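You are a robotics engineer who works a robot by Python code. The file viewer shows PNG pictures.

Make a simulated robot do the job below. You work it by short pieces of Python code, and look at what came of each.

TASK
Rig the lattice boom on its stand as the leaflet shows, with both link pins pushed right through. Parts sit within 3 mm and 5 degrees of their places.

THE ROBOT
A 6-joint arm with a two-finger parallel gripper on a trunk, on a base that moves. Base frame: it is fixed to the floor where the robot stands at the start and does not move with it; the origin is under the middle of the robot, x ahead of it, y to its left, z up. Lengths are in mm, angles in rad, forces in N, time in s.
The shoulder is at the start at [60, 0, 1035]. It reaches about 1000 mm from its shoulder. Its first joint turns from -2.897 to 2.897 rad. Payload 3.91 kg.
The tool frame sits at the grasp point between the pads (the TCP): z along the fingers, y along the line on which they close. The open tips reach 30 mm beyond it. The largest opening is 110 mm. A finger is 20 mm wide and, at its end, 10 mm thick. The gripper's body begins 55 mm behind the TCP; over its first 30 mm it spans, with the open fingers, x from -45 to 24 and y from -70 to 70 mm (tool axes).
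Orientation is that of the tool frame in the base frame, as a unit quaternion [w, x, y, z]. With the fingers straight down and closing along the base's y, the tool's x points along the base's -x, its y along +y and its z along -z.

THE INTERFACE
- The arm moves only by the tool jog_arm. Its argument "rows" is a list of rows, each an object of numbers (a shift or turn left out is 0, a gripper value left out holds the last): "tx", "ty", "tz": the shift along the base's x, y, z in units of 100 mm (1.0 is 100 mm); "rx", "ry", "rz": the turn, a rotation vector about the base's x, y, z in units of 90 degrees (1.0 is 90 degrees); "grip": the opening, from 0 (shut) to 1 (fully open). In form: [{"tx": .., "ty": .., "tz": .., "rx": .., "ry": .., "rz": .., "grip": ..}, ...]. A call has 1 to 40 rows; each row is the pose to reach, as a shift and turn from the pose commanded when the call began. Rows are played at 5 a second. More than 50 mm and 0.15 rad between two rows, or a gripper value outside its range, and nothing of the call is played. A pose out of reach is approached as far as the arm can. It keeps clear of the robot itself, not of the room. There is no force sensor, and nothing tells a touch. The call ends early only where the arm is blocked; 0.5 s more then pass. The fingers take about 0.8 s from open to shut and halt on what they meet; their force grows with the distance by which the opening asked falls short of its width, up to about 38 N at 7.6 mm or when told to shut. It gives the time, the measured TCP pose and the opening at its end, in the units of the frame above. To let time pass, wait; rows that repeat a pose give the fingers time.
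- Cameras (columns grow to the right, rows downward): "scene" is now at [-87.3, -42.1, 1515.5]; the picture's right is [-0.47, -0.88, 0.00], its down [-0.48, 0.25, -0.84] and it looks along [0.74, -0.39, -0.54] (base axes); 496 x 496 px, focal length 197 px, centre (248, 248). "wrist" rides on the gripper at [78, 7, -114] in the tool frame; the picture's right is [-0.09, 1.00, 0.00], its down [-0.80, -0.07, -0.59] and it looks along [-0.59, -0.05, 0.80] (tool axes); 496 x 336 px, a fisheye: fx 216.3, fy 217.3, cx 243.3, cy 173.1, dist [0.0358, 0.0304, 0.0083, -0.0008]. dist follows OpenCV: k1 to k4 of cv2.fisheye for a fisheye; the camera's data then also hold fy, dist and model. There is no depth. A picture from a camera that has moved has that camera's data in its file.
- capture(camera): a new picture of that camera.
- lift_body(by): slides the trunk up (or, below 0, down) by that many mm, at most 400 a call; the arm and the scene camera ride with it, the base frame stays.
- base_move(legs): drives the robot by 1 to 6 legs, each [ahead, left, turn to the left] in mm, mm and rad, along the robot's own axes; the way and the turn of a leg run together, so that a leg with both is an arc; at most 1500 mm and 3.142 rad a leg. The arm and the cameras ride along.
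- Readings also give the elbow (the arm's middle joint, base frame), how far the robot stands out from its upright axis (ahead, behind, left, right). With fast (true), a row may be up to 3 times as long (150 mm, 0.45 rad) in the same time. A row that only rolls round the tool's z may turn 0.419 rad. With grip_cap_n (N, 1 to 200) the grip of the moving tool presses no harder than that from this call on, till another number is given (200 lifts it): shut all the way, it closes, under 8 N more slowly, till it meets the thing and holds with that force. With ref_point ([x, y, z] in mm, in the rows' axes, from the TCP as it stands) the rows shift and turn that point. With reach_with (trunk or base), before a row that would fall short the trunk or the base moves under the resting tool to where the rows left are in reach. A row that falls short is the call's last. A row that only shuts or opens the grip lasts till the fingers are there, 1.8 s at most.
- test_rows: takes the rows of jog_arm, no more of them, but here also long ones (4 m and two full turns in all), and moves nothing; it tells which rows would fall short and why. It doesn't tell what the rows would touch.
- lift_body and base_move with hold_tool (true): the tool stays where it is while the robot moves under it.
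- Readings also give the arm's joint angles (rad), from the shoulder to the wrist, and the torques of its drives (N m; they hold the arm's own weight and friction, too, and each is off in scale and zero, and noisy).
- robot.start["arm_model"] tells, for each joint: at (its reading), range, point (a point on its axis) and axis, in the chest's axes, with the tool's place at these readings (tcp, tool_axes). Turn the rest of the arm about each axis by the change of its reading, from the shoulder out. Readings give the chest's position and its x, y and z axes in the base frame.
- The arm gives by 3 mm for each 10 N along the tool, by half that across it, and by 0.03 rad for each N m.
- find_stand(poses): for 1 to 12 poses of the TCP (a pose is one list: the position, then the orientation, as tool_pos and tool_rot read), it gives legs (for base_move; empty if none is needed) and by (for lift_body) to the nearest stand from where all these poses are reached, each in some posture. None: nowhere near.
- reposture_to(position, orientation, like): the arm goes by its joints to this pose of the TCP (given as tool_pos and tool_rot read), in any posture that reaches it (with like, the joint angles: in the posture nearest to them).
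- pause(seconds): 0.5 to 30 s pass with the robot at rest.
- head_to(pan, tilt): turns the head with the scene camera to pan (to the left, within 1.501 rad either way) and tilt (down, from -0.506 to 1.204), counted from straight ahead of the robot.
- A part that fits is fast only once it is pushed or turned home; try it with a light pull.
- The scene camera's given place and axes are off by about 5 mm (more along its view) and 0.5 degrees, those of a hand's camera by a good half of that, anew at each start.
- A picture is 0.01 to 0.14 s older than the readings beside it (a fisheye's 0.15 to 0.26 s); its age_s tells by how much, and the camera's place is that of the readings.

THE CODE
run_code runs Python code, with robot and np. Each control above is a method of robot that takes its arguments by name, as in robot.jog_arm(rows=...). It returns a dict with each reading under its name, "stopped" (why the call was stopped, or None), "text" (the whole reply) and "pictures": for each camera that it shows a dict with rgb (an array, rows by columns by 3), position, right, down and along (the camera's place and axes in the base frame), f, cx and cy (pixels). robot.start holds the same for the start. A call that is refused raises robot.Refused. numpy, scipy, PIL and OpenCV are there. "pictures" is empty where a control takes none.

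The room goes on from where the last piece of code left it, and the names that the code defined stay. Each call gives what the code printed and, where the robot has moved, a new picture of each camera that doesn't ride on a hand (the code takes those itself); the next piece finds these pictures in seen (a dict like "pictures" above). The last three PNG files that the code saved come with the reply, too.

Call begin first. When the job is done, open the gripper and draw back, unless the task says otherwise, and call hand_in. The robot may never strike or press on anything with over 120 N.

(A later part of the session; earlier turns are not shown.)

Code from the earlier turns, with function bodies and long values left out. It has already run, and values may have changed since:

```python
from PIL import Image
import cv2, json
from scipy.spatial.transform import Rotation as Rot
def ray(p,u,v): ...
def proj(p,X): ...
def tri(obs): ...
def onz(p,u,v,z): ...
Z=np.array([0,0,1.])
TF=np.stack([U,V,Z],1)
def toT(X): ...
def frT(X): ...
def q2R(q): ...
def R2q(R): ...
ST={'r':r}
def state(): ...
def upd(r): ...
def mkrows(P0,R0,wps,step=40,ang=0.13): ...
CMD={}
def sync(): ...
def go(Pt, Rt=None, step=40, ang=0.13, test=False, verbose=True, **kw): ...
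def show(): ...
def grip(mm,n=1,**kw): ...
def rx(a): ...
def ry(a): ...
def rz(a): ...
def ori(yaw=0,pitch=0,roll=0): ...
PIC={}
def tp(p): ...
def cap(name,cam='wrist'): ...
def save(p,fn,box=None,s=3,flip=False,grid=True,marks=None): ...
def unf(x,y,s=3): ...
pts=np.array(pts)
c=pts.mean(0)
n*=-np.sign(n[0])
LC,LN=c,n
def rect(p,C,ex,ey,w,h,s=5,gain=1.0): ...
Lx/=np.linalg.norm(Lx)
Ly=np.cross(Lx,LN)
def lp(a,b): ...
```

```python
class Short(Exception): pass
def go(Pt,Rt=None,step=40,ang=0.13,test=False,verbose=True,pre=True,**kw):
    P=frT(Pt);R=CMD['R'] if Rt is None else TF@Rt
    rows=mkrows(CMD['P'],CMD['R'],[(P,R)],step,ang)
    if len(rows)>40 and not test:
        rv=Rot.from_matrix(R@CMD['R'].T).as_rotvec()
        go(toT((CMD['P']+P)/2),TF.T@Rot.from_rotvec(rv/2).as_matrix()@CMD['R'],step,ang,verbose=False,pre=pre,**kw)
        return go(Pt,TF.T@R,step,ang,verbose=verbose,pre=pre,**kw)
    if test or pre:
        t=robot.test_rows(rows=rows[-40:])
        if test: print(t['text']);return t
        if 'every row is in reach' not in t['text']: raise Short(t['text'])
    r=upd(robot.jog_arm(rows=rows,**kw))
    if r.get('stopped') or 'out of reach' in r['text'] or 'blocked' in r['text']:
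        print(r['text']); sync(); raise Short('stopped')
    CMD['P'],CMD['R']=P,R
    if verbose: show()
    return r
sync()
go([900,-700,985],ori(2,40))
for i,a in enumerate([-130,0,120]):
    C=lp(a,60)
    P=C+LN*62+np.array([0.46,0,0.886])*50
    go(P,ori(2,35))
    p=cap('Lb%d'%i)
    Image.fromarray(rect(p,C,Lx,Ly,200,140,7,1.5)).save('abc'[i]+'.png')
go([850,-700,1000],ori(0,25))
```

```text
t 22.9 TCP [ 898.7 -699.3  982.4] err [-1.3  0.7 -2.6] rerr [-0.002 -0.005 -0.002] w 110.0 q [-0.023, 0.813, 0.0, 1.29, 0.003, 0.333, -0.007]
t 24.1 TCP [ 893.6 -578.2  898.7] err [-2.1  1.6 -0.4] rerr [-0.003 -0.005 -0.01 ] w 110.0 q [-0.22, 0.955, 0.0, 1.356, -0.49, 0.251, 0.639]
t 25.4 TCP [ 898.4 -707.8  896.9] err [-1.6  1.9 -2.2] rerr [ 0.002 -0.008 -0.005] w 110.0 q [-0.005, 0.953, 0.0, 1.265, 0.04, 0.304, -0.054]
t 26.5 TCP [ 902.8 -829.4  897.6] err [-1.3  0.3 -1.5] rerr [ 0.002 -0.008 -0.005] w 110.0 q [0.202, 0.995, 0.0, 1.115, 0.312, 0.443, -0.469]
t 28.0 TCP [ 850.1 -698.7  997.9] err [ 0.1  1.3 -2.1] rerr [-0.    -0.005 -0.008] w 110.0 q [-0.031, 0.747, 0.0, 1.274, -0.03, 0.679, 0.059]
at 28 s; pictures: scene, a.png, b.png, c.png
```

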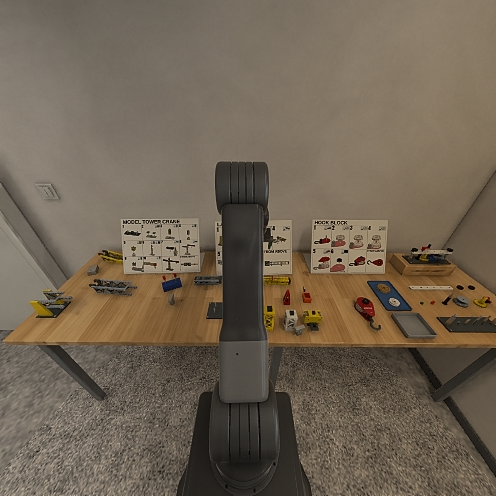

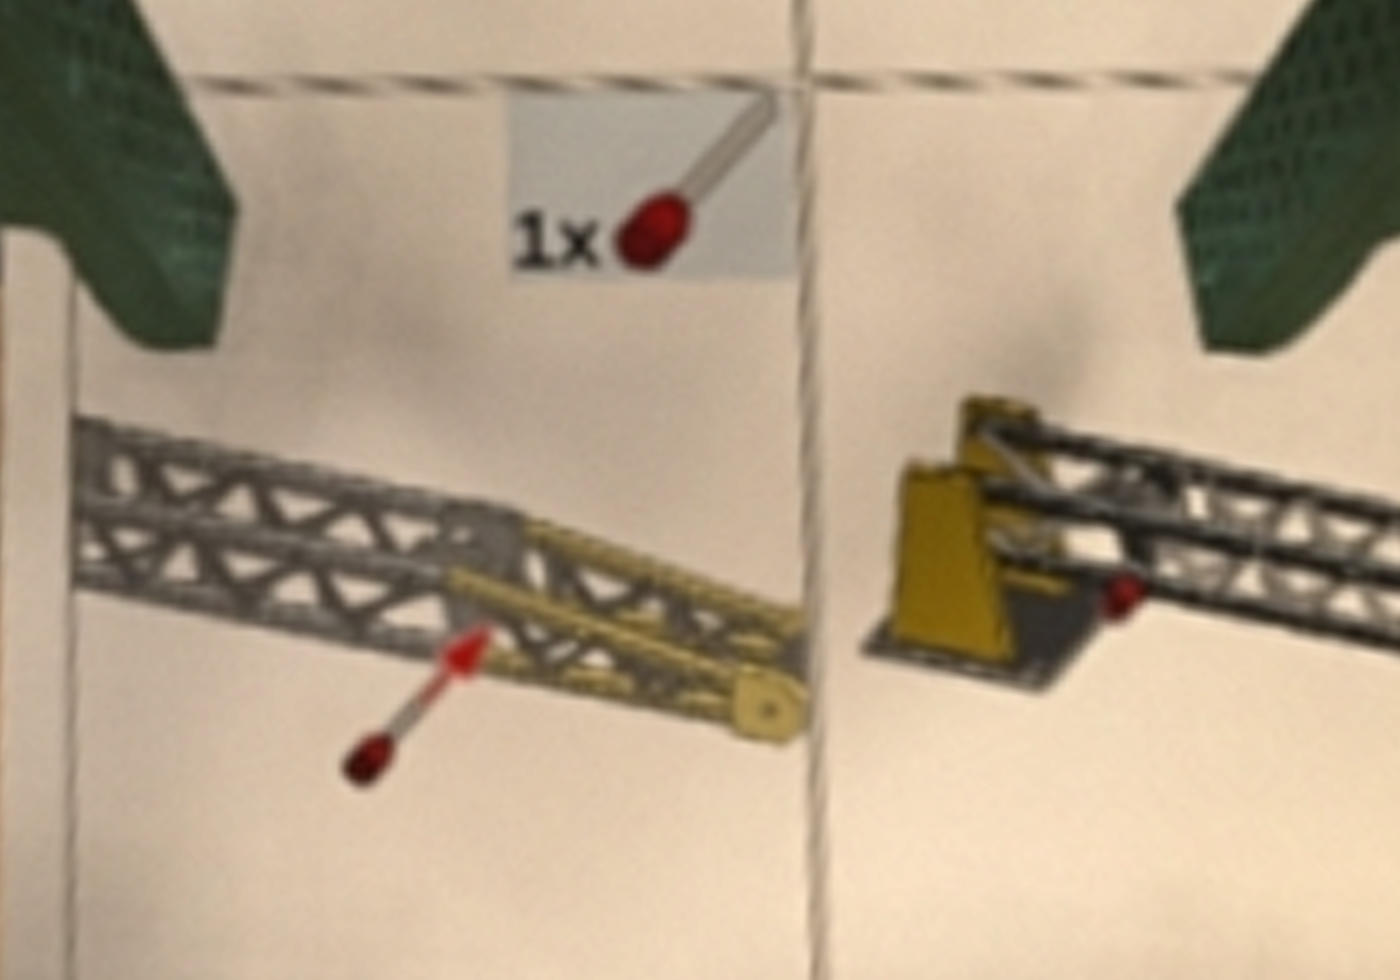

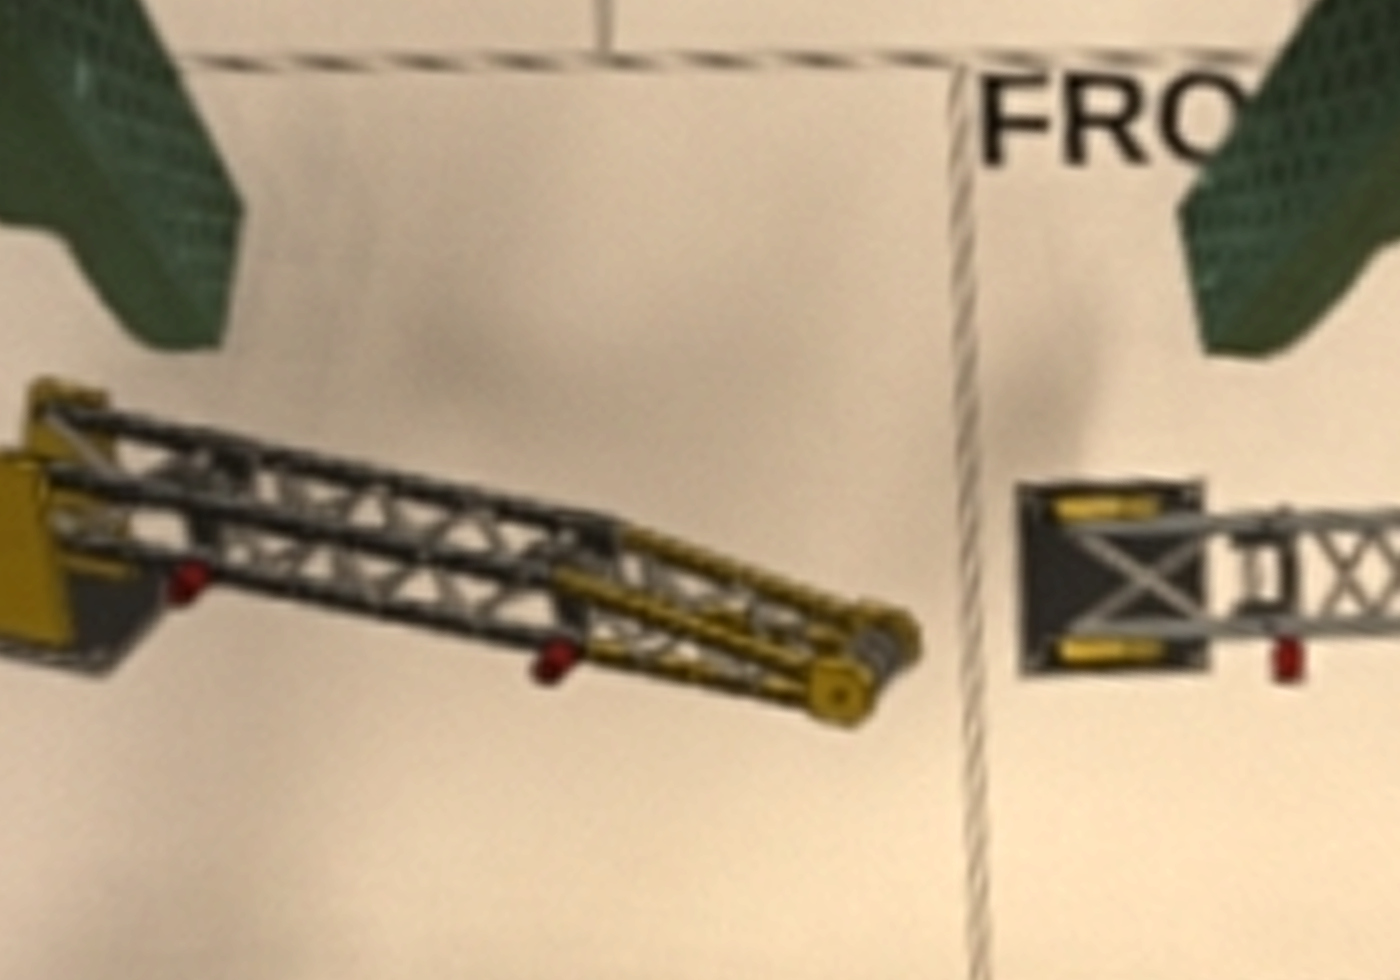

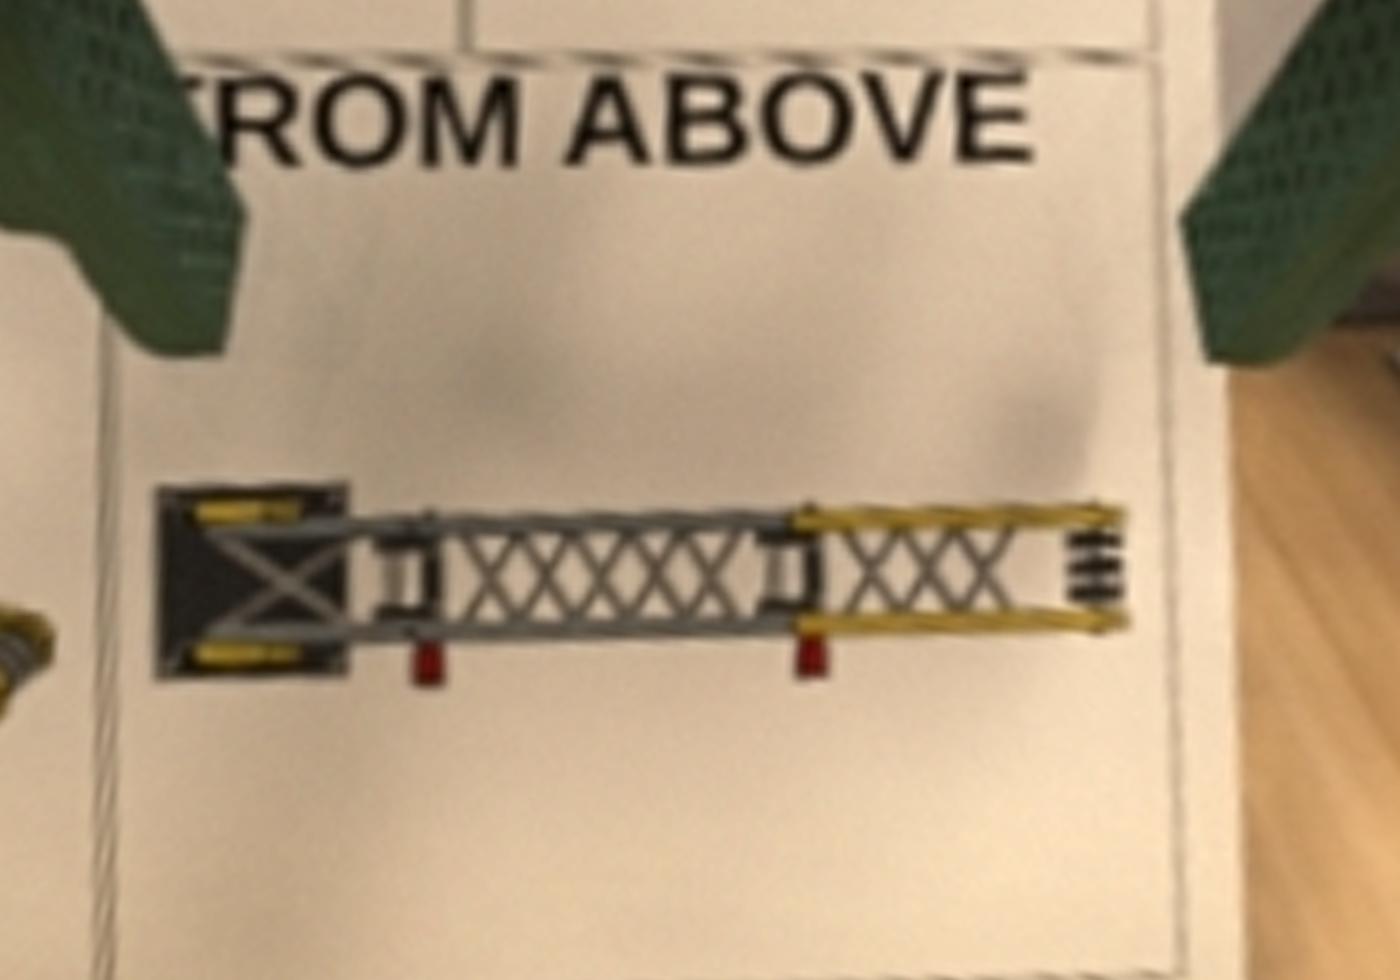

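```python
go([720,-600,1000],ori(0,-10))
p=cap('s0');save(p,'a.png',box=(0,0,496,220),s=3,flip=True)
r=upd(robot.base_move(legs=[[0,330,0]]));sync();show()
p=cap('s1');save(p,'b.png',box=(0,0,496,220),s=3,flip=True)
r=upd(robot.base_move(legs=[[0,330,0]]));sync();show()
p=cap('s2');save(p,'c.png',box=(0,0,496,220),s=3,flip=True)
print(toT([*r['robot x, y, heading'][:2],0]),r['robot x, y, heading'][2])
```

```text
t 29.4 TCP [ 718.9 -600.   998.5] err [-1.1 -0.  -1.5] rerr [-0.008 -0.007 -0.005] w 110.0 q [-0.211, 0.709, 0.0, 1.276, 0.031, 1.321, 0.215]
t 31.4 TCP [ 718.5 -267.1  999. ] err [0. 0. 0.] rerr [0. 0. 0.] w 110.0 q [-0.209, 0.709, 0.0, 1.274, 0.033, 1.323, 0.211]
t 33.9 TCP [716.8  62.1 998.8] err [0. 0. 0.] rerr [0. 0. 0.] w 110.0 q [-0.211, 0.709, 0.0, 1.274, 0.033, 1.323, 0.213]
[138.364   8.14    0.   ] -0.371
at 34 s; pictures: scene, a.png, b.png, c.png
```

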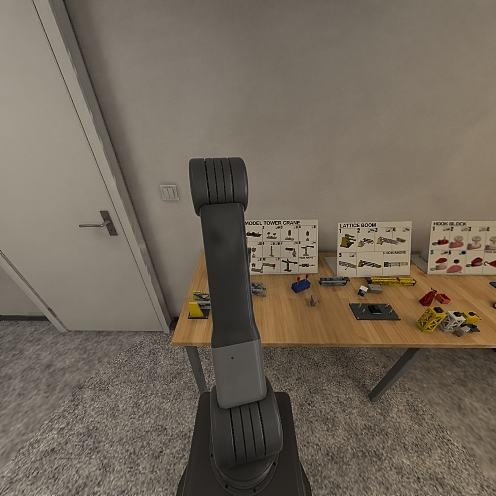

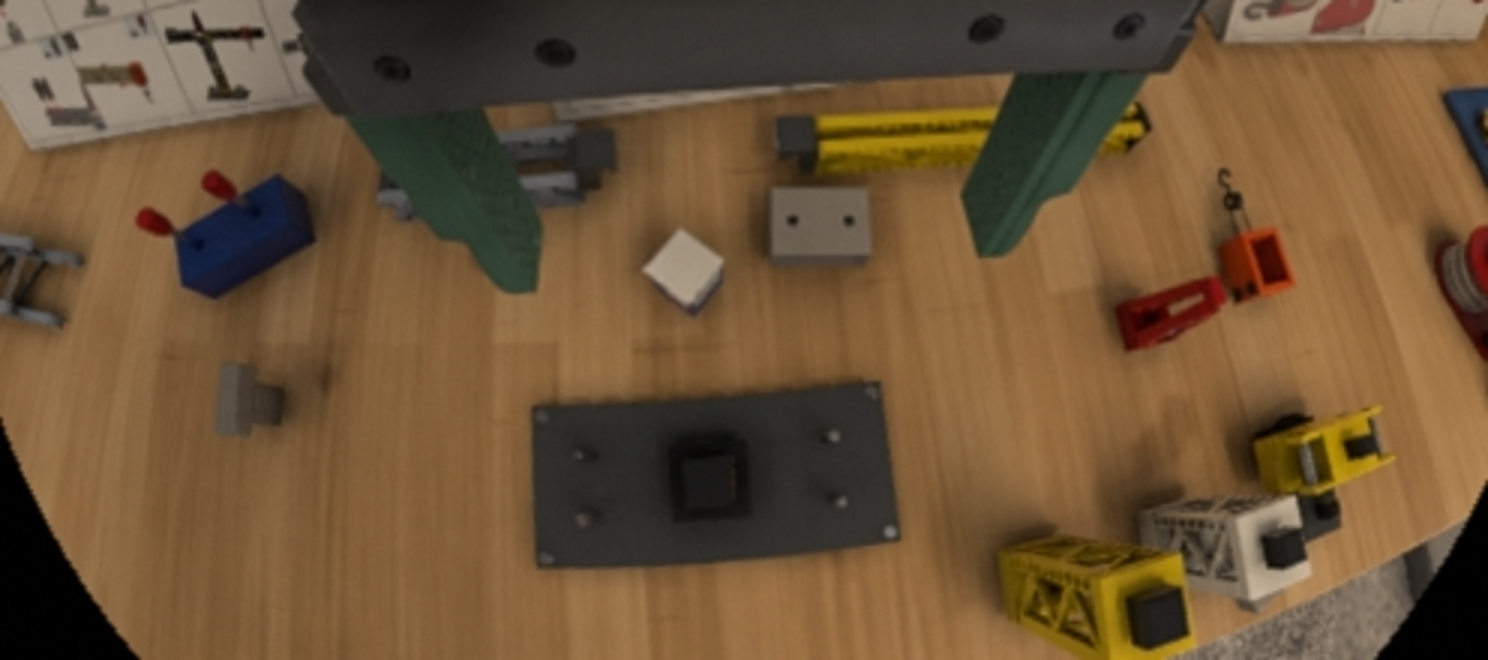

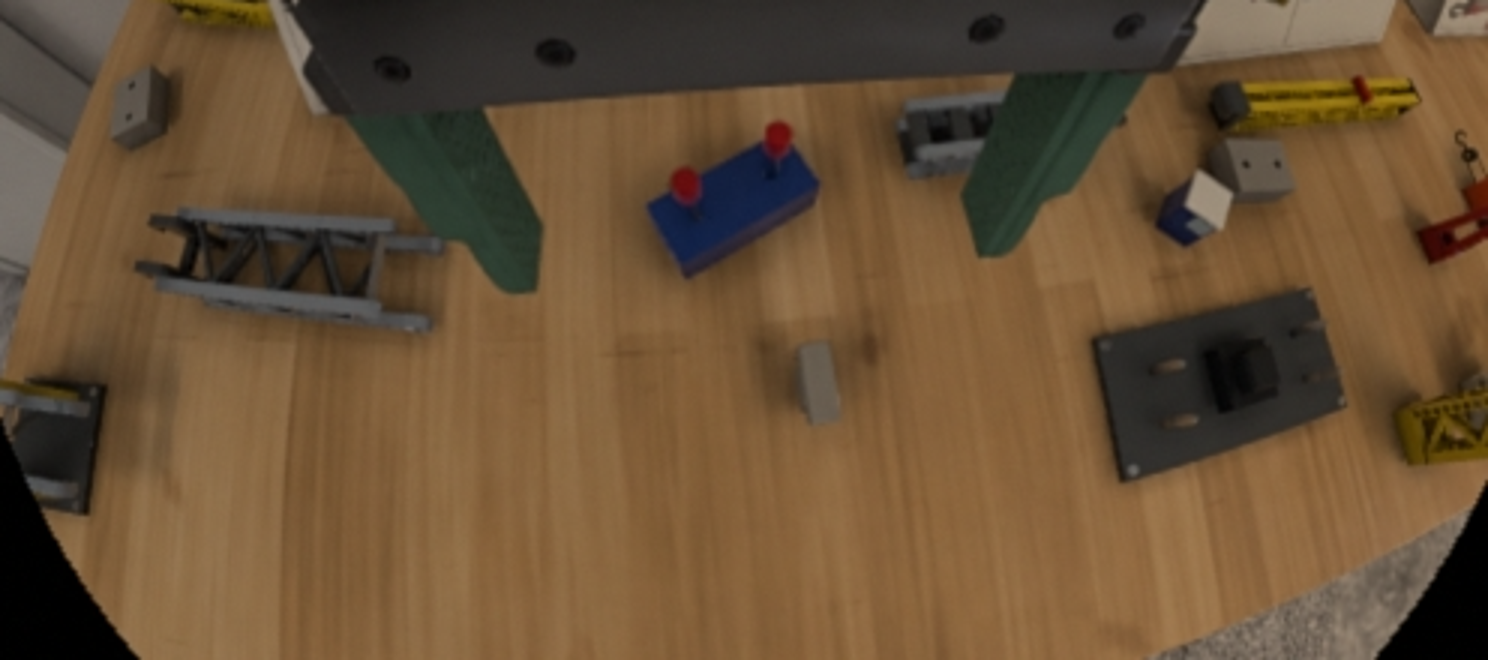

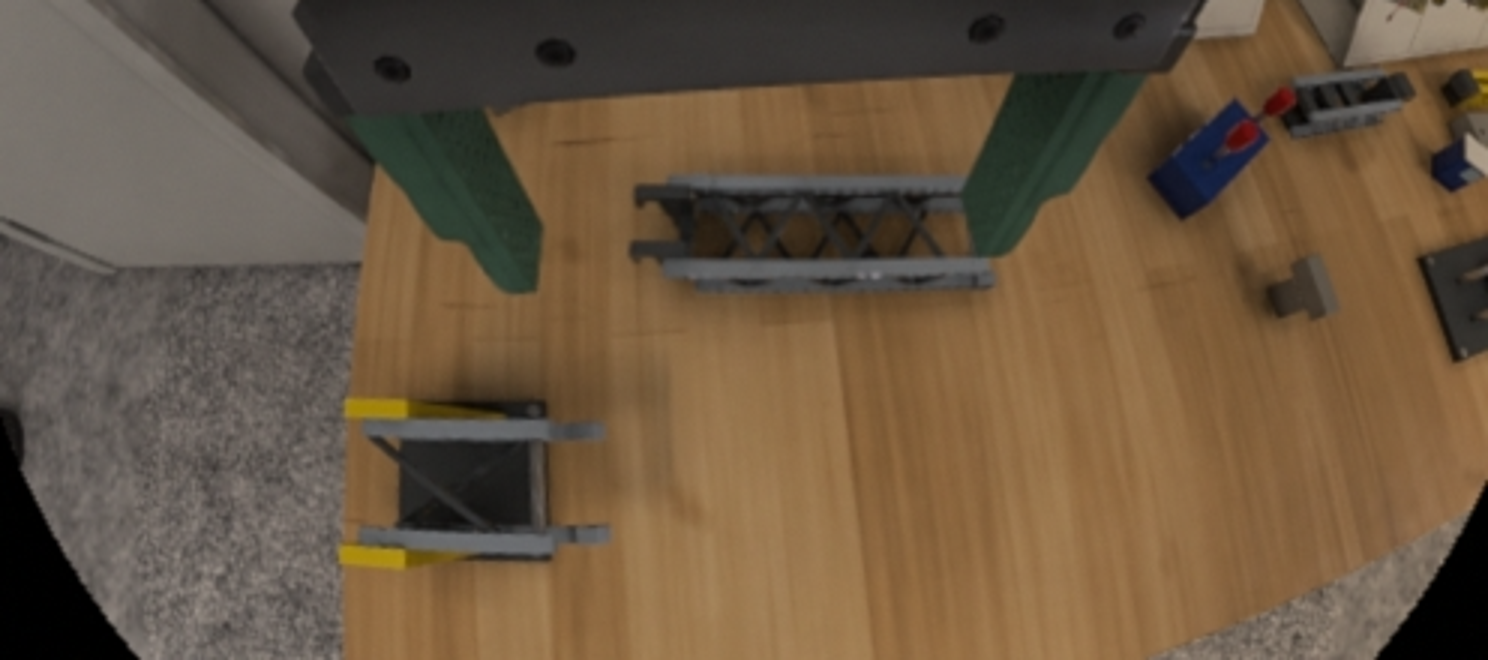

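```python
for a,b in [((686,184),(1243,137)),((779,135),(1279,102))]:
    print(tri([(PIC['s1'],*unf(a[0],a[1]+348)),(PIC['s2'],*unf(b[0],b[1]+348))]))
go([660,190,960],ori(0,-10))
p=cap('t0');save(p,'a.png',box=(100,0,400,200),s=5,flip=True)
go([640,120,940],ori(35,10))
p=cap('t1');save(p,'b.png',box=(100,0,400,200),s=5,flip=True)
```

```text
(array([ 782.462, -244.215,  834.233]), [[-0.0, -0.5], [0.0, 0.4]])
(array([ 805.299, -291.977,  832.934]), [[-0.1, -0.7], [0.0, 0.6]])
t 35.1 TCP [660.1 190.9 959.9] err [ 0.1  0.9 -0.1] rerr [-0.003  0.002  0.003] w 110.0 q [-0.469, 0.714, 0.0, 1.389, 0.082, 1.199, 0.436]
t 36.8 TCP [640.6 121.1 939.4] err [ 0.6  1.1 -0.6] rerr [ 0.001 -0.003  0.003] w 110.0 q [-0.367, 0.564, 0.0, 1.745, 0.07, 0.66, -0.293]
at 37 s; pictures: scene, a.png, b.png
```

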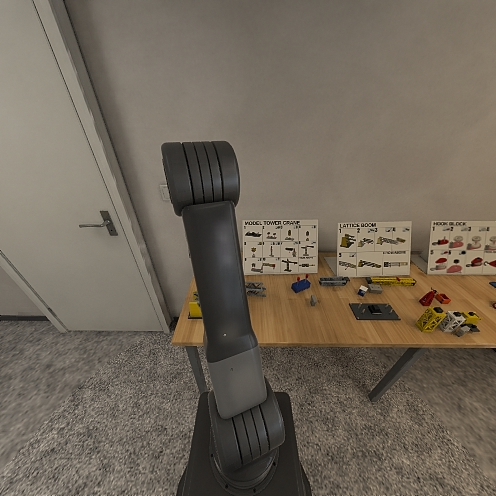

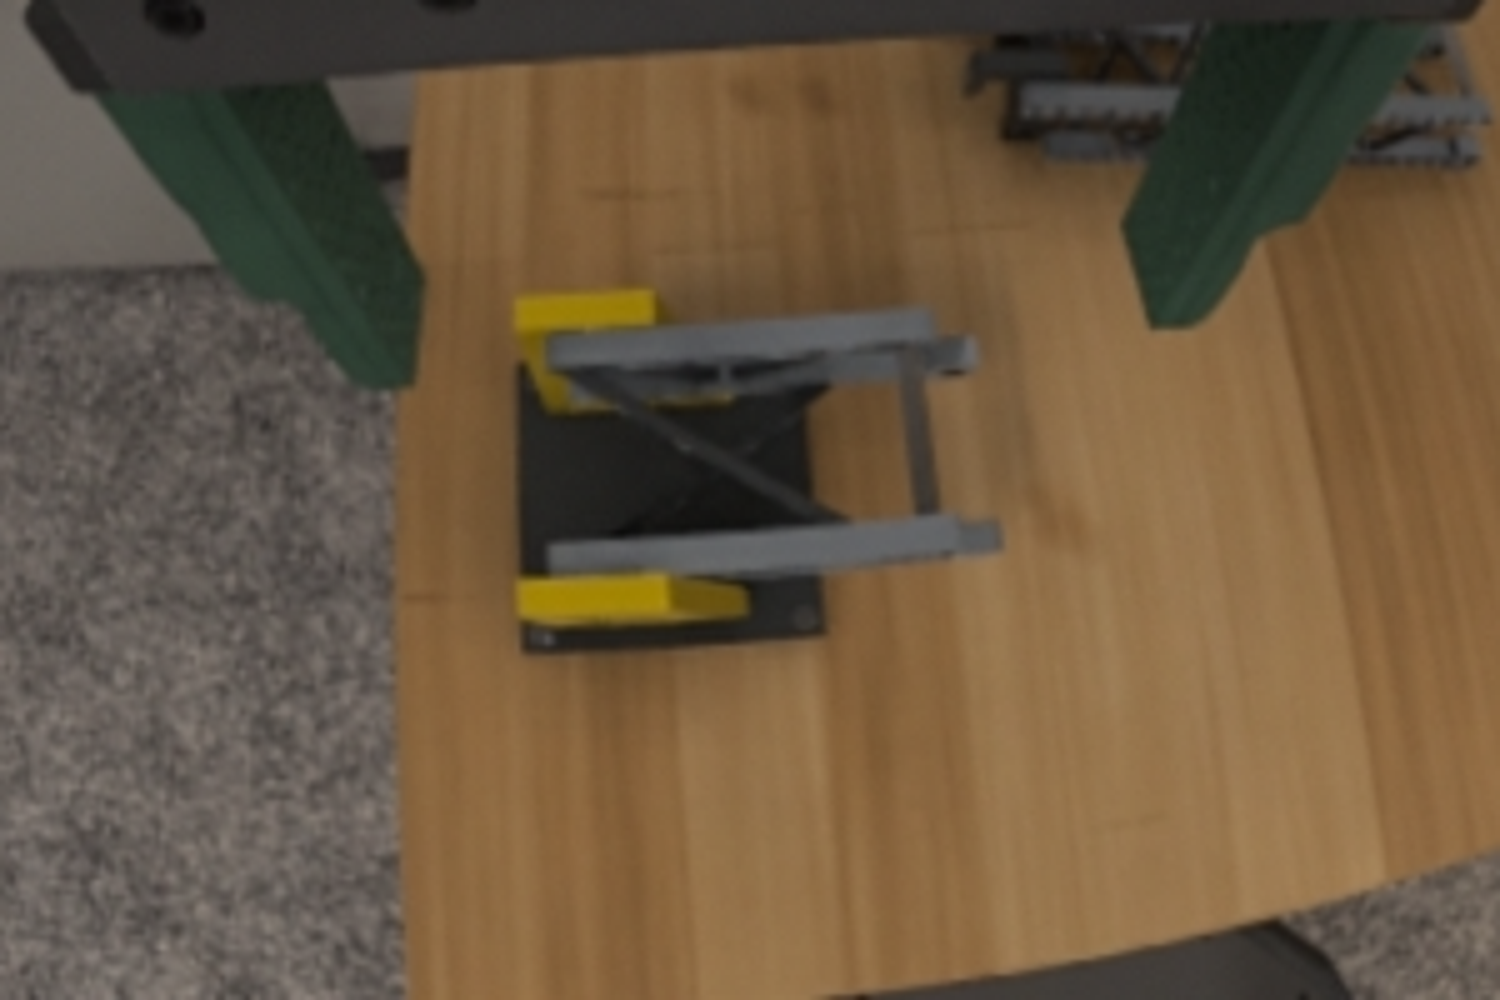

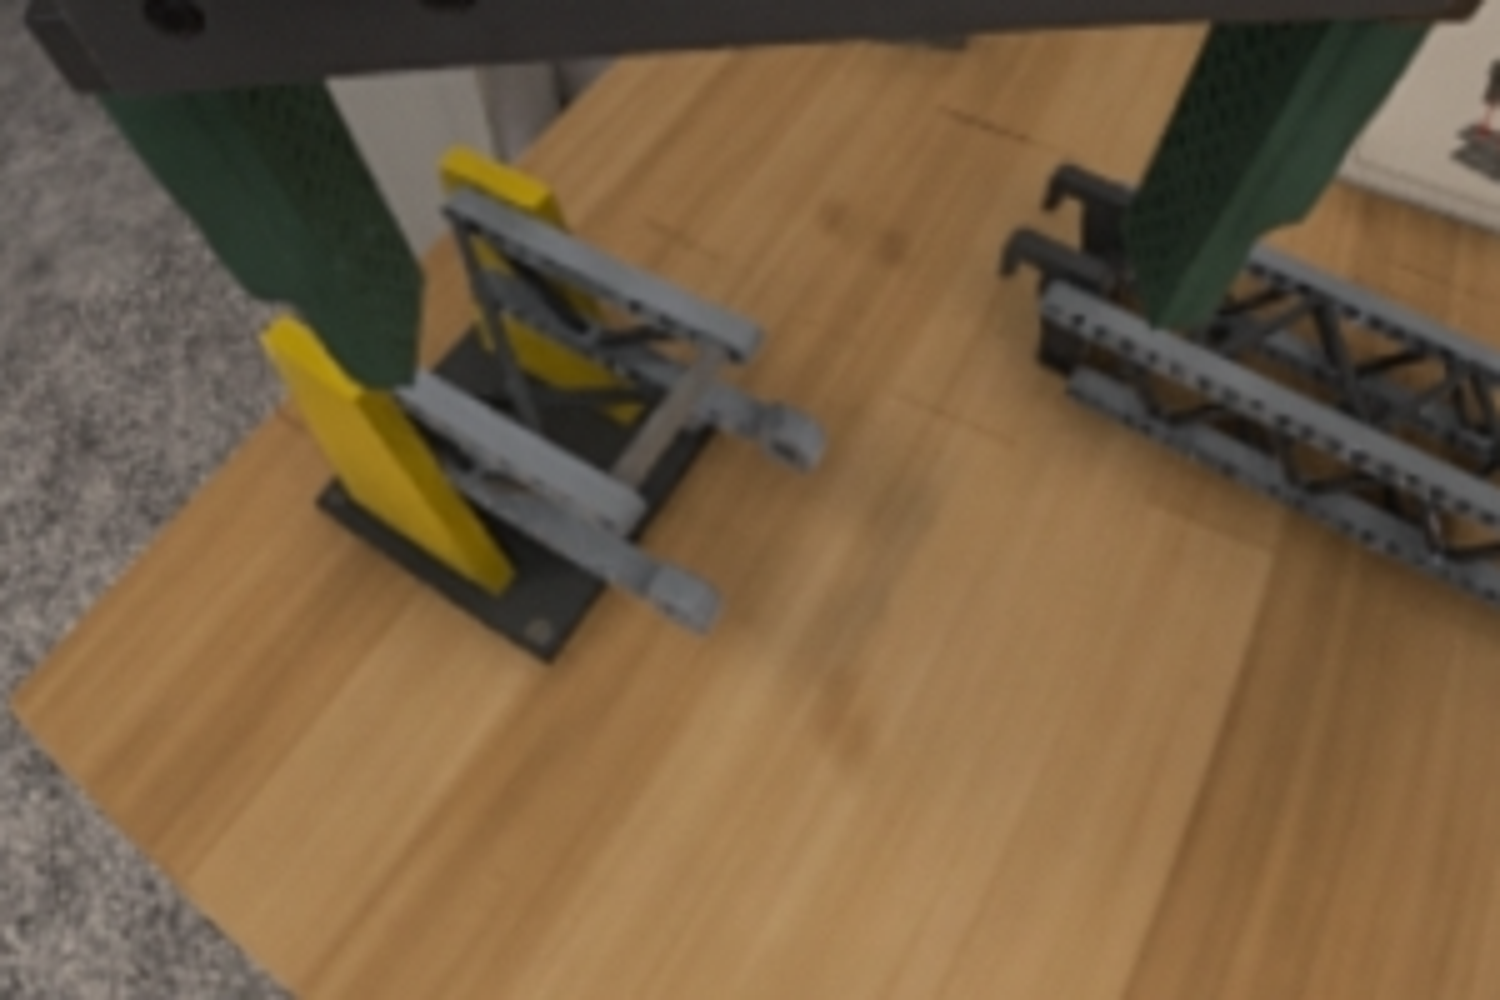

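```python
def uf(x,y,box=(100,0,400,200),s=5): return (box[2]-x/s-.5,box[3]-y/s-.5)
for n,a,b in [('plateNR',(826,633),(551,661)),('plateNL',(522,654),(317,502)),('screw',(803,616),(539,631)),('yelFarL',(515,298),(455,148)),('yelFarR',(654,291),(554,190)),('yelNearL',(518,620),(262,335)),('topfarEnd',(931,311),(763,326)),('topnearEnd',(955,517),(645,500)),('eyeFar',(955,350),(795,425)),('eyeNear',(978,538),(685,590))]:
    print(n,*tri([(PIC['t0'],*uf(*a)),(PIC['t1'],*uf(*b))]))
```

```text
plateNR [603.847 177.142 752.921] [[-0.6, 2.0], [1.9, -1.2]]
plateNL [602.618 267.304 753.614] [[-0.6, 1.7], [1.6, -0.9]]
screw [608.964 183.77  755.82 ] [[-0.5, 1.6], [1.6, -1.0]]
yelFarL [682.844 248.668 844.404] [[-0.5, 1.1], [0.9, -0.6]]
yelFarR [683.161 215.262 844.898] [[-0.7, 1.8], [1.5, -1.0]]
yelNearL [610.284 248.739 844.072] [[-0.8, 2.2], [1.9, -1.0]]
topfarEnd [674.839 150.247 841.677] [[-1.0, 2.4], [2.3, -1.6]]
topnearEnd [627.026 150.249 837.321] [[-1.0, 2.7], [2.7, -1.8]]
eyeFar [671.763 140.026 812.501] [[-0.8, 1.9], [1.8, -1.4]]
eyeNear [623.144 140.288 810.559] [[-0.8, 2.2], [2.2, -1.5]]
at 37 s; pictures: none, as the robot has not moved
```

```python
for k,p in PIC.items():
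    Rc=np.stack([p['right'],p['down'],p['along']],1)
    print(k,(p['R'].T@(p['position']-p['tcp'])).round(2),Rot.from_matrix(p['R'].T@Rc).as_rotvec().round(4),p['age_s'])
c=robot.capture(camera='wrist');print(c['text'],c['taken'])
```

```text
L0 [  79.46    5.37 -113.2 ] [-0.48  -0.527  1.595] 0.197
L1 [  78.95    6.9  -112.14] [-0.48  -0.526  1.595] 0.179
La0 [  77.43    8.64 -113.64] [-0.482 -0.528  1.596] 0.195
La1 [  78.48    6.48 -113.39] [-0.482 -0.528  1.596] 0.194
La2 [  80.64    7.66 -113.67] [-0.484 -0.526  1.598] 0.177
Lb0 [  78.57    6.73 -114.07] [-0.484 -0.524  1.595] 0.177
Lb1 [  77.57    5.55 -114.9 ] [-0.481 -0.524  1.596] 0.176
Lb2 [  78.88    6.73 -113.99] [-0.481 -0.523  1.599] 0.192
s0 [  78.35    6.88 -113.67] [-0.484 -0.525  1.597] 0.174
s1 [  79.33    5.67 -112.07] [-0.483 -0.527  1.598] 0.18
s2 [  77.89    7.67 -113.48] [-0.482 -0.527  1.598] 0.192
t0 [  79.18    6.8  -112.45] [-0.48  -0.526  1.598] 0.205
t1 [  79.48    7.18 -114.43] [-0.482 -0.528  1.596] 0.204
taken
at 37 s; pictures: none, as the robot has not moved
```

```python
def rel(p):
    Rc=np.stack([p['right'],p['down'],p['along']],1)
    return (p['R'].T@(p['position']-p['tcp'])).round(2),Rot.from_matrix(p['R'].T@Rc).as_rotvec().round(4)
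for i in range(3):
    r=upd(robot.pause(seconds=1));show();p=cap('x');print(p['position'],rel(p))
for i in range(4):
    go([640,120,950]);go([640,120,940]);p=cap('x');print(p['position'],rel(p))
    r=upd(robot.pause(seconds=0.7));show();p=cap('x%d'%i);print(p['position'],rel(p))
```

```text
t 37.8 TCP [640.6 121.5 939.6] err [ 0.6  1.5 -0.4] rerr [ 0.002 -0.004  0.001] w 110.0 q [-0.368, 0.564, 0.0, 1.745, 0.066, 0.66, -0.288]
[ 555.425   70.138 1038.4  ] (array([  79.99,    6.75, -114.92]), array([-0.479, -0.523,  1.597]))
t 38.8 TCP [640.6 121.5 939.6] err [ 0.6  1.5 -0.4] rerr [ 0.002 -0.004  0.001] w 110.0 q [-0.368, 0.564, 0.0, 1.745, 0.066, 0.66, -0.288]
[ 555.425   70.138 1038.4  ] (array([  79.99,    6.75, -114.92]), array([-0.479, -0.523,  1.597]))
t 39.8 TCP [640.6 121.5 939.6] err [ 0.6  1.5 -0.4] rerr [ 0.002 -0.004  0.001] w 110.0 q [-0.368, 0.564, 0.0, 1.745, 0.066, 0.66, -0.288]
[ 555.425   70.138 1038.4  ] (array([  79.99,    6.75, -114.92]), array([-0.479, -0.523,  1.597]))
t 40.5 TCP [639.1 120.7 949.3] err [-0.9  0.7 -0.7] rerr [ 0.001 -0.007  0.   ] w 110.0 q [-0.367, 0.545, 0.0, 1.738, 0.065, 0.686, -0.286]
t 41.0 TCP [638.9 121.1 939.3] err [-1.1  1.1 -0.7] rerr [ 0.002 -0.004  0.001] w 110.0 q [-0.368, 0.564, 0.0, 1.747, 0.066, 0.658, -0.288]
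[ 556.26    69.932 1037.3  ] (array([  77.99,    5.51, -113.75]), array([-0.479, -0.523,  1.597]))
t 41.7 TCP [638.8 121.1 939.8] err [-1.2  1.1 -0.2] rerr [ 0.002 -0.004  0.001] w 110.0 q [-0.368, 0.564, 0.0, 1.747, 0.066, 0.658, -0.288]
[ 556.037   69.951 1037.7  ] (array([  78.11,    5.54, -113.67]), array([-0.48 , -0.524,  1.597]))
t 42.3 TCP [638.5 119.2 949.7] err [-1.5 -0.8 -0.3] rerr [ 0.001 -0.007  0.   ] w 110.0 q [-0.367, 0.543, 0.0, 1.74, 0.065, 0.684, -0.286]
t 42.9 TCP [638.5 119.5 939. ] err [-1.5 -0.5 -1. ] rerr [ 0.002 -0.004  0.001] w 110.0 q [-0.368, 0.564, 0.0, 1.749, 0.066, 0.658, -0.288]
[ 555.722   69.933 1037.1  ] (array([  77.15,    6.86, -113.7 ]), array([-0.479, -0.523,  1.597]))
t 43.6 TCP [638.4 119.4 939.5] err [-1.6 -0.6 -0.5] rerr [ 0.002 -0.004  0.001] w 110.0 q [-0.368, 0.564, 0.0, 1.749, 0.066, 0.658, -0.288]
[ 556.333   69.207 1037.1  ] (array([  77.07,    5.89, -113.17]), array([-0.48 , -0.526,  1.597]))
t 44.3 TCP [638.4 120.6 948.5] err [-1.6  0.6 -1.5] rerr [ 0.001 -0.007  0.   ] w 110.0 q [-0.368, 0.545, 0.0, 1.742, 0.065, 0.682, -0.283]
t 44.9 TCP [640.  121.5 939.2] err [ 0.   1.5 -0.8] rerr [ 0.002 -0.004  0.001] w 110.0 q [-0.37, 0.564, 0.0, 1.749, 0.066, 0.658, -0.286]
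[ 555.016   70.083 1037.   ] (array([  80.09,    6.63, -113.93]), array([-0.477, -0.526,  1.597]))
t 45.6 TCP [639.9 121.5 939.6] err [-0.1  1.5 -0.4] rerr [ 0.002 -0.004  0.001] w 110.0 q [-0.37, 0.562, 0.0, 1.749, 0.066, 0.658, -0.286]
[ 554.924   70.046 1037.4  ] (array([  80.12,    6.53, -113.93]), array([-0.478, -0.527,  1.597]))
t 46.4 TCP [639.  120.2 949.8] err [-1.   0.2 -0.2] rerr [ 0.001 -0.007  0.   ] w 110.0 q [-0.367, 0.543, 0.0, 1.742, 0.065, 0.684, -0.286]
t 46.9 TCP [639.7 120.6 940.6] err [-0.3  0.6  0.6] rerr [ 0.002 -0.004  0.001] w 110.0 q [-0.368, 0.565, 0.0, 1.747, 0.066, 0.658, -0.288]
[ 555.983   70.359 1038.2  ] (array([  78.36,    6.82, -113.41]), array([-0.48 , -0.523,  1.595]))
t 47.6 TCP [638.3 119.4 940.1] err [-1.7 -0.6  0.1] rerr [ 0.003 -0.006  0.001] w 110.0 q [-0.367, 0.564, 0.0, 1.747, 0.068, 0.658, -0.29]
[ 555.906   69.468 1037.4  ] (array([  77.  ,    6.3 , -113.05]), array([-0.479, -0.523,  1.598]))
at 48 s; pictures: scene
```

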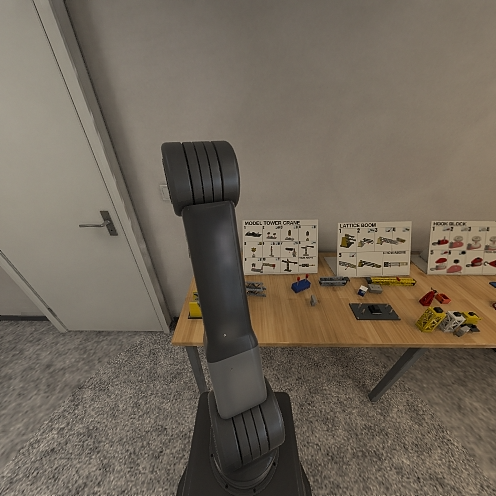

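```python
def gray(p): return cv2.cvtColor(p['rgb'],cv2.COLOR_RGB2GRAY).astype(np.float32)
def shift(a,b,box):
    A=gray(a)[box[1]:box[3],box[0]:box[2]];B=gray(b)[box[1]:box[3],box[0]:box[2]]
    M=np.eye(2,3,dtype=np.float32)
    cc,M=cv2.findTransformECC(A,B,M,cv2.MOTION_TRANSLATION,(3,100,1e-5),None,3)
    return M[:,2].round(2)
for k in['t1','x1','x2','x3']: print(k,shift(PIC['x0'],PIC[k],(225,55,320,120)),shift(PIC['x0'],PIC[k],(100,200,400,320)))
```

```text
t1 [-0.06 -0.37] [-0.01 -0.02]
x1 [-0.21  0.4 ] [-0.01 -0.  ]
x2 [-0.73  0.26] [-0.01 -0.  ]
x3 [0.23 0.23] [-0.01  0.  ]
at 48 s; pictures: none, as the robot has not moved
```

```python
def settle(): upd(robot.pause(seconds=0.5))
def look(name,P,R,**k):
    go(P,R,**k);settle();return cap(name)
def around(p,X,w=70,h=50):
    u,v=proj(p,np.array(X,float))[0];u=int(round(u));v=int(round(v));return (u-w,v-h,u+w,v+h)
def zoom(p,X,fn,w=70,h=50,s=10,flip=True,gain=1.3):
    box=around(p,X,w,h);q=dict(p);q['rgb']=np.clip(p['rgb']*gain,0,255).astype(np.uint8);save(q,fn,box,s,flip);print(fn,box)
go([640,120,960],ori(0,0))
r=upd(robot.base_move(legs=[[-110,0,0]]));sync();show()
p=look('t2',[630,130,900],ori(0,45));zoom(p,[630,160,820],'a.png')
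p=look('t3',[590,110,880],ori(15,55));zoom(p,[630,160,820],'b.png')
```

```text
t 49.7 TCP [639.9 120.5 959.7] err [-0.1  0.5 -0.3] rerr [-0.006 -0.001  0.002] w 110.0 q [-0.386, 0.579, 0.0, 1.639, -0.007, 0.922, 0.394]
t 51.2 TCP [529.8 117.9 960.4] err [0. 0. 0.] rerr [0. 0. 0.] w 110.0 q [-0.386, 0.579, 0.0, 1.639, -0.007, 0.922, 0.394]
Traceback (most recent call last):
  File "code19", line 11, in <module>
    p=look('t2',[630,130,900],ori(0,45));zoom(p,[630,160,820],'a.png')
  File "code19", line 4, in look
    go(P,R,**k);settle();return cap(name)
    ~~^^^^^^^^^
  File "code12", line 13, in go
    if 'every row is in reach' not in t['text']: raise Short(t['text'])
                                                 ^^^^^^^^^^^^^^^^^^^^^^
Short: would fall short: row 5 (row 5: the arm can't take that pose from this posture; short by 5.0 mm and 0.035 rad; another posture of the arm reaches the last pose; with reach_with the robot looks for a place from which the rows are in reach)
at 51 s; pictures: scene
```

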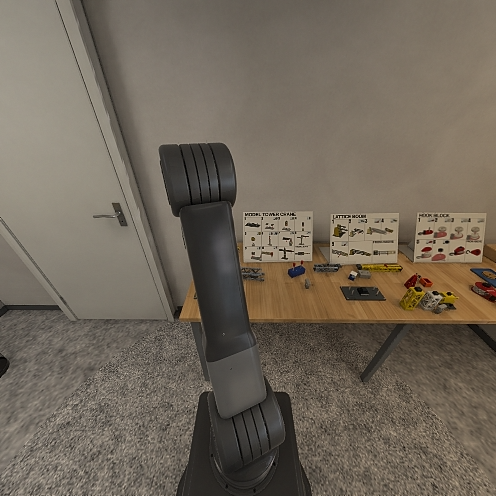

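```python
from scipy.optimize import least_squares
AM=robot.start['arm_model'];JI=[0,1,3,4,5,6]
def fk_ch(q,pts=False):
    R=np.eye(3);t=np.zeros(3);PP=[]
    for j in JI:
        a=np.array(AM['axis'][j]);a/=np.linalg.norm(a);c=np.array(AM['point'][j])
        PP.append(R@c+t)
        Rj=Rot.from_rotvec(a*(q[j]-AM['at'][j])).as_matrix()
        t=t+R@(c-Rj@c);R=R@Rj
    P=R@np.array(AM['tcp'])+t;Rt=R@np.array(AM['tool_axes']).T
    return (P,Rt,PP) if pts else (P,Rt)
def chest():
    r=ST['r'];return toT(r['chest position']),TF.T@np.array(r['chest axes']).T
print(chest())
def fk(q,ch=None):
    c,A=ch or chest();P,R=fk_ch(q);return c+A@P,A@R
def chh(u,v,z,yaw=0): return np.array([u,v,z],float),rz(yaw)
q=ST['r']['joint angles'];P,R=fk(q);print(P,R,toT(state()[0]))
c,A=chest();P,R=fk_ch(q);print(c+A.T@P, np.array(ST['r']['chest axes']))
```

```text
(array([  26.61 ,    7.231, 1034.5  ]), array([[ 1.   , -0.006,  0.001],
       [ 0.006,  1.   ,  0.001],
       [-0.001, -0.001,  1.   ]]))
[528.068 118.127 960.284] [[-1.    -0.002  0.004]
 [-0.002  1.    -0.004]
 [-0.003 -0.004 -1.   ]] [529.77  117.945 960.4  ]
[529.489 112.199 961.279] [[ 0.932 -0.363 -0.001]
 [ 0.363  0.932 -0.001]
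 [ 0.001  0.     1.   ]]
at 51 s; pictures: none, as the robot has not moved
```

```python
RNG=np.array(AM['range'])
def ik(P,R,q0,ch=None):
    ch=ch or chest()
    def full(x):
        q=np.zeros(7);q[JI]=x;return q
    def f(x):
        p,r=fk(full(x),ch);return np.r_[p-P,300*Rot.from_matrix(r@R.T).as_rotvec()]
    s=least_squares(f,np.array(q0)[JI],method='lm',max_nfev=400)
    q=full(s.x);ok=s.cost<1 and all(RNG[j,0]<=q[j]<=RNG[j,1] for j in JI)
    return q,ok
def path(wps,q0=None,ch=None,n=10):
    q=np.array(q0 if q0 is not None else ST['r']['joint angles']);P0,R0=fk(q,ch)
    for P,R in wps:
        P=np.array(P,float);rv=Rot.from_matrix(R@R0.T).as_rotvec();m=9;mj=0;allok=True
        for i in range(1,n+1):
            qn,ok=ik(P0+(P-P0)*i/n,Rot.from_rotvec(rv*i/n).as_matrix()@R0,q,ch);mj=max(mj,abs(qn-q).max());q=qn;allok&=ok;m=min(m,abs(q[5]))
        print(P,q.round(2),allok,'min|q6| %.2f maxstep %.2f'%(m,mj));P0,R0=P,R
    return q
for z in(1035,850,700):
    ch=chh(27,7,z);print(z)
    q,ok=ik(np.array([530,118,960.]),ori(),ST['r']['joint angles'],ch);print(q,ok)
    path([([630,130,900],ori(0,45)),([590,110,880],ori(15,55)),([590,110,880],ori(0,70))],q,ch)
```

```text
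1035
[-0.389  0.585  0.     1.632 -0.     0.925  0.39 ] True
[630. 130. 900.] [-0.15  0.78  0.    1.87 -2.78  0.31  2.9 ] True min|q6| 0.14 maxstep 0.87
[590. 110. 880.] [ 0.    0.84  0.    1.95 -3.52  0.62  3.3 ] False min|q6| 0.33 maxstep 0.12
[590. 110. 880.] [-0.12  0.99  0.    2.07 -3.01  1.14  3.13] False min|q6| 0.68 maxstep 0.07
850
[-0.389  0.362  0.     1.366 -0.     1.415  0.39 ] True
[630. 130. 900.] [-0.38  0.42  0.    1.82 -1.06  0.3   1.31] True min|q6| 0.30 maxstep 0.36
[590. 110. 880.] [-0.3   0.35  0.    1.84 -5.63 -0.02  5.65] False min|q6| 0.01 maxstep 2.11
[590. 110. 880.] [-0.44  0.41  0.    1.89 -5.37 -0.53  5.6 ] False min|q6| 0.00 maxstep 0.46
700
[-0.389  0.331  0.     0.988 -0.     1.824  0.389] True
[630. 130. 900.] [-0.44  0.26  0.    1.49 -0.48  0.72  0.69] True min|q6| 0.72 maxstep 0.12
[590. 110. 880.] [-0.36  0.13  0.    1.73 -0.24  0.33  0.29] True min|q6| 0.33 maxstep 0.08
[590. 110. 880.] [-0.18  0.15  0.    1.95 -2.34  0.24  2.42] True min|q6| 0.06 maxstep 0.46
at 51 s; pictures: none, as the robot has not moved
```

```python
r=upd(robot.lift_body(by=-330,hold_tool=True));print(r['text']);sync()
p=look('t2',[630,130,900],ori(0,45));zoom(p,[630,160,820],'a.png')
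p=look('t3',[590,110,880],ori(15,55));zoom(p,[630,160,820],'b.png')
```

```text
t: 56.5
tool_pos: [535.4, -85.3, 960.2]
tool_rot: [0.0, 0.187, 0.982, -0.003]
gripper_width: 110.0
joint angles: [-0.386, 0.323, 0.0, 1.012, -0.005, 1.806, 0.389]
joint torques: [0.0, -13.37, -0.96, -9.34, -0.74, 0.43, -0.12]
elbow: [169.3, -25.2, 1128.9]
trunk travel left (down, up): [-120.0, 420.0]
robot x, y, heading: [28.6, -3.9, -0.37]
stands out: [550.0, 280.0, 280.0, 280.0]
chest position: [26.5, -3.5, 707.4]
chest axes: [[0.9316, -0.3635, -0.0007], [0.3635, 0.9316, -0.0004], [0.0008, 0.0001, 1.0]]
head pan, tilt: [0.0, 0.6]
t 58.6 TCP [629.6 130.  899.4] err [-0.4  0.  -0.6] rerr [ 0.001 -0.002 -0.001] w 110.0 q [-0.431, 0.26, 0.0, 1.51, -0.487, 0.691, 0.705]
a.png (205, 12, 345, 112)
t 60.8 TCP [589.8 110.1 880. ] err [-0.2  0.1  0. ] rerr [ 0.001  0.003 -0.   ] w 110.0 q [-0.347, 0.134, 0.0, 1.74, -0.23, 0.316, 0.274]
b.png (213, 48, 353, 148)
at 61 s; pictures: scene, a.png, b.png
```

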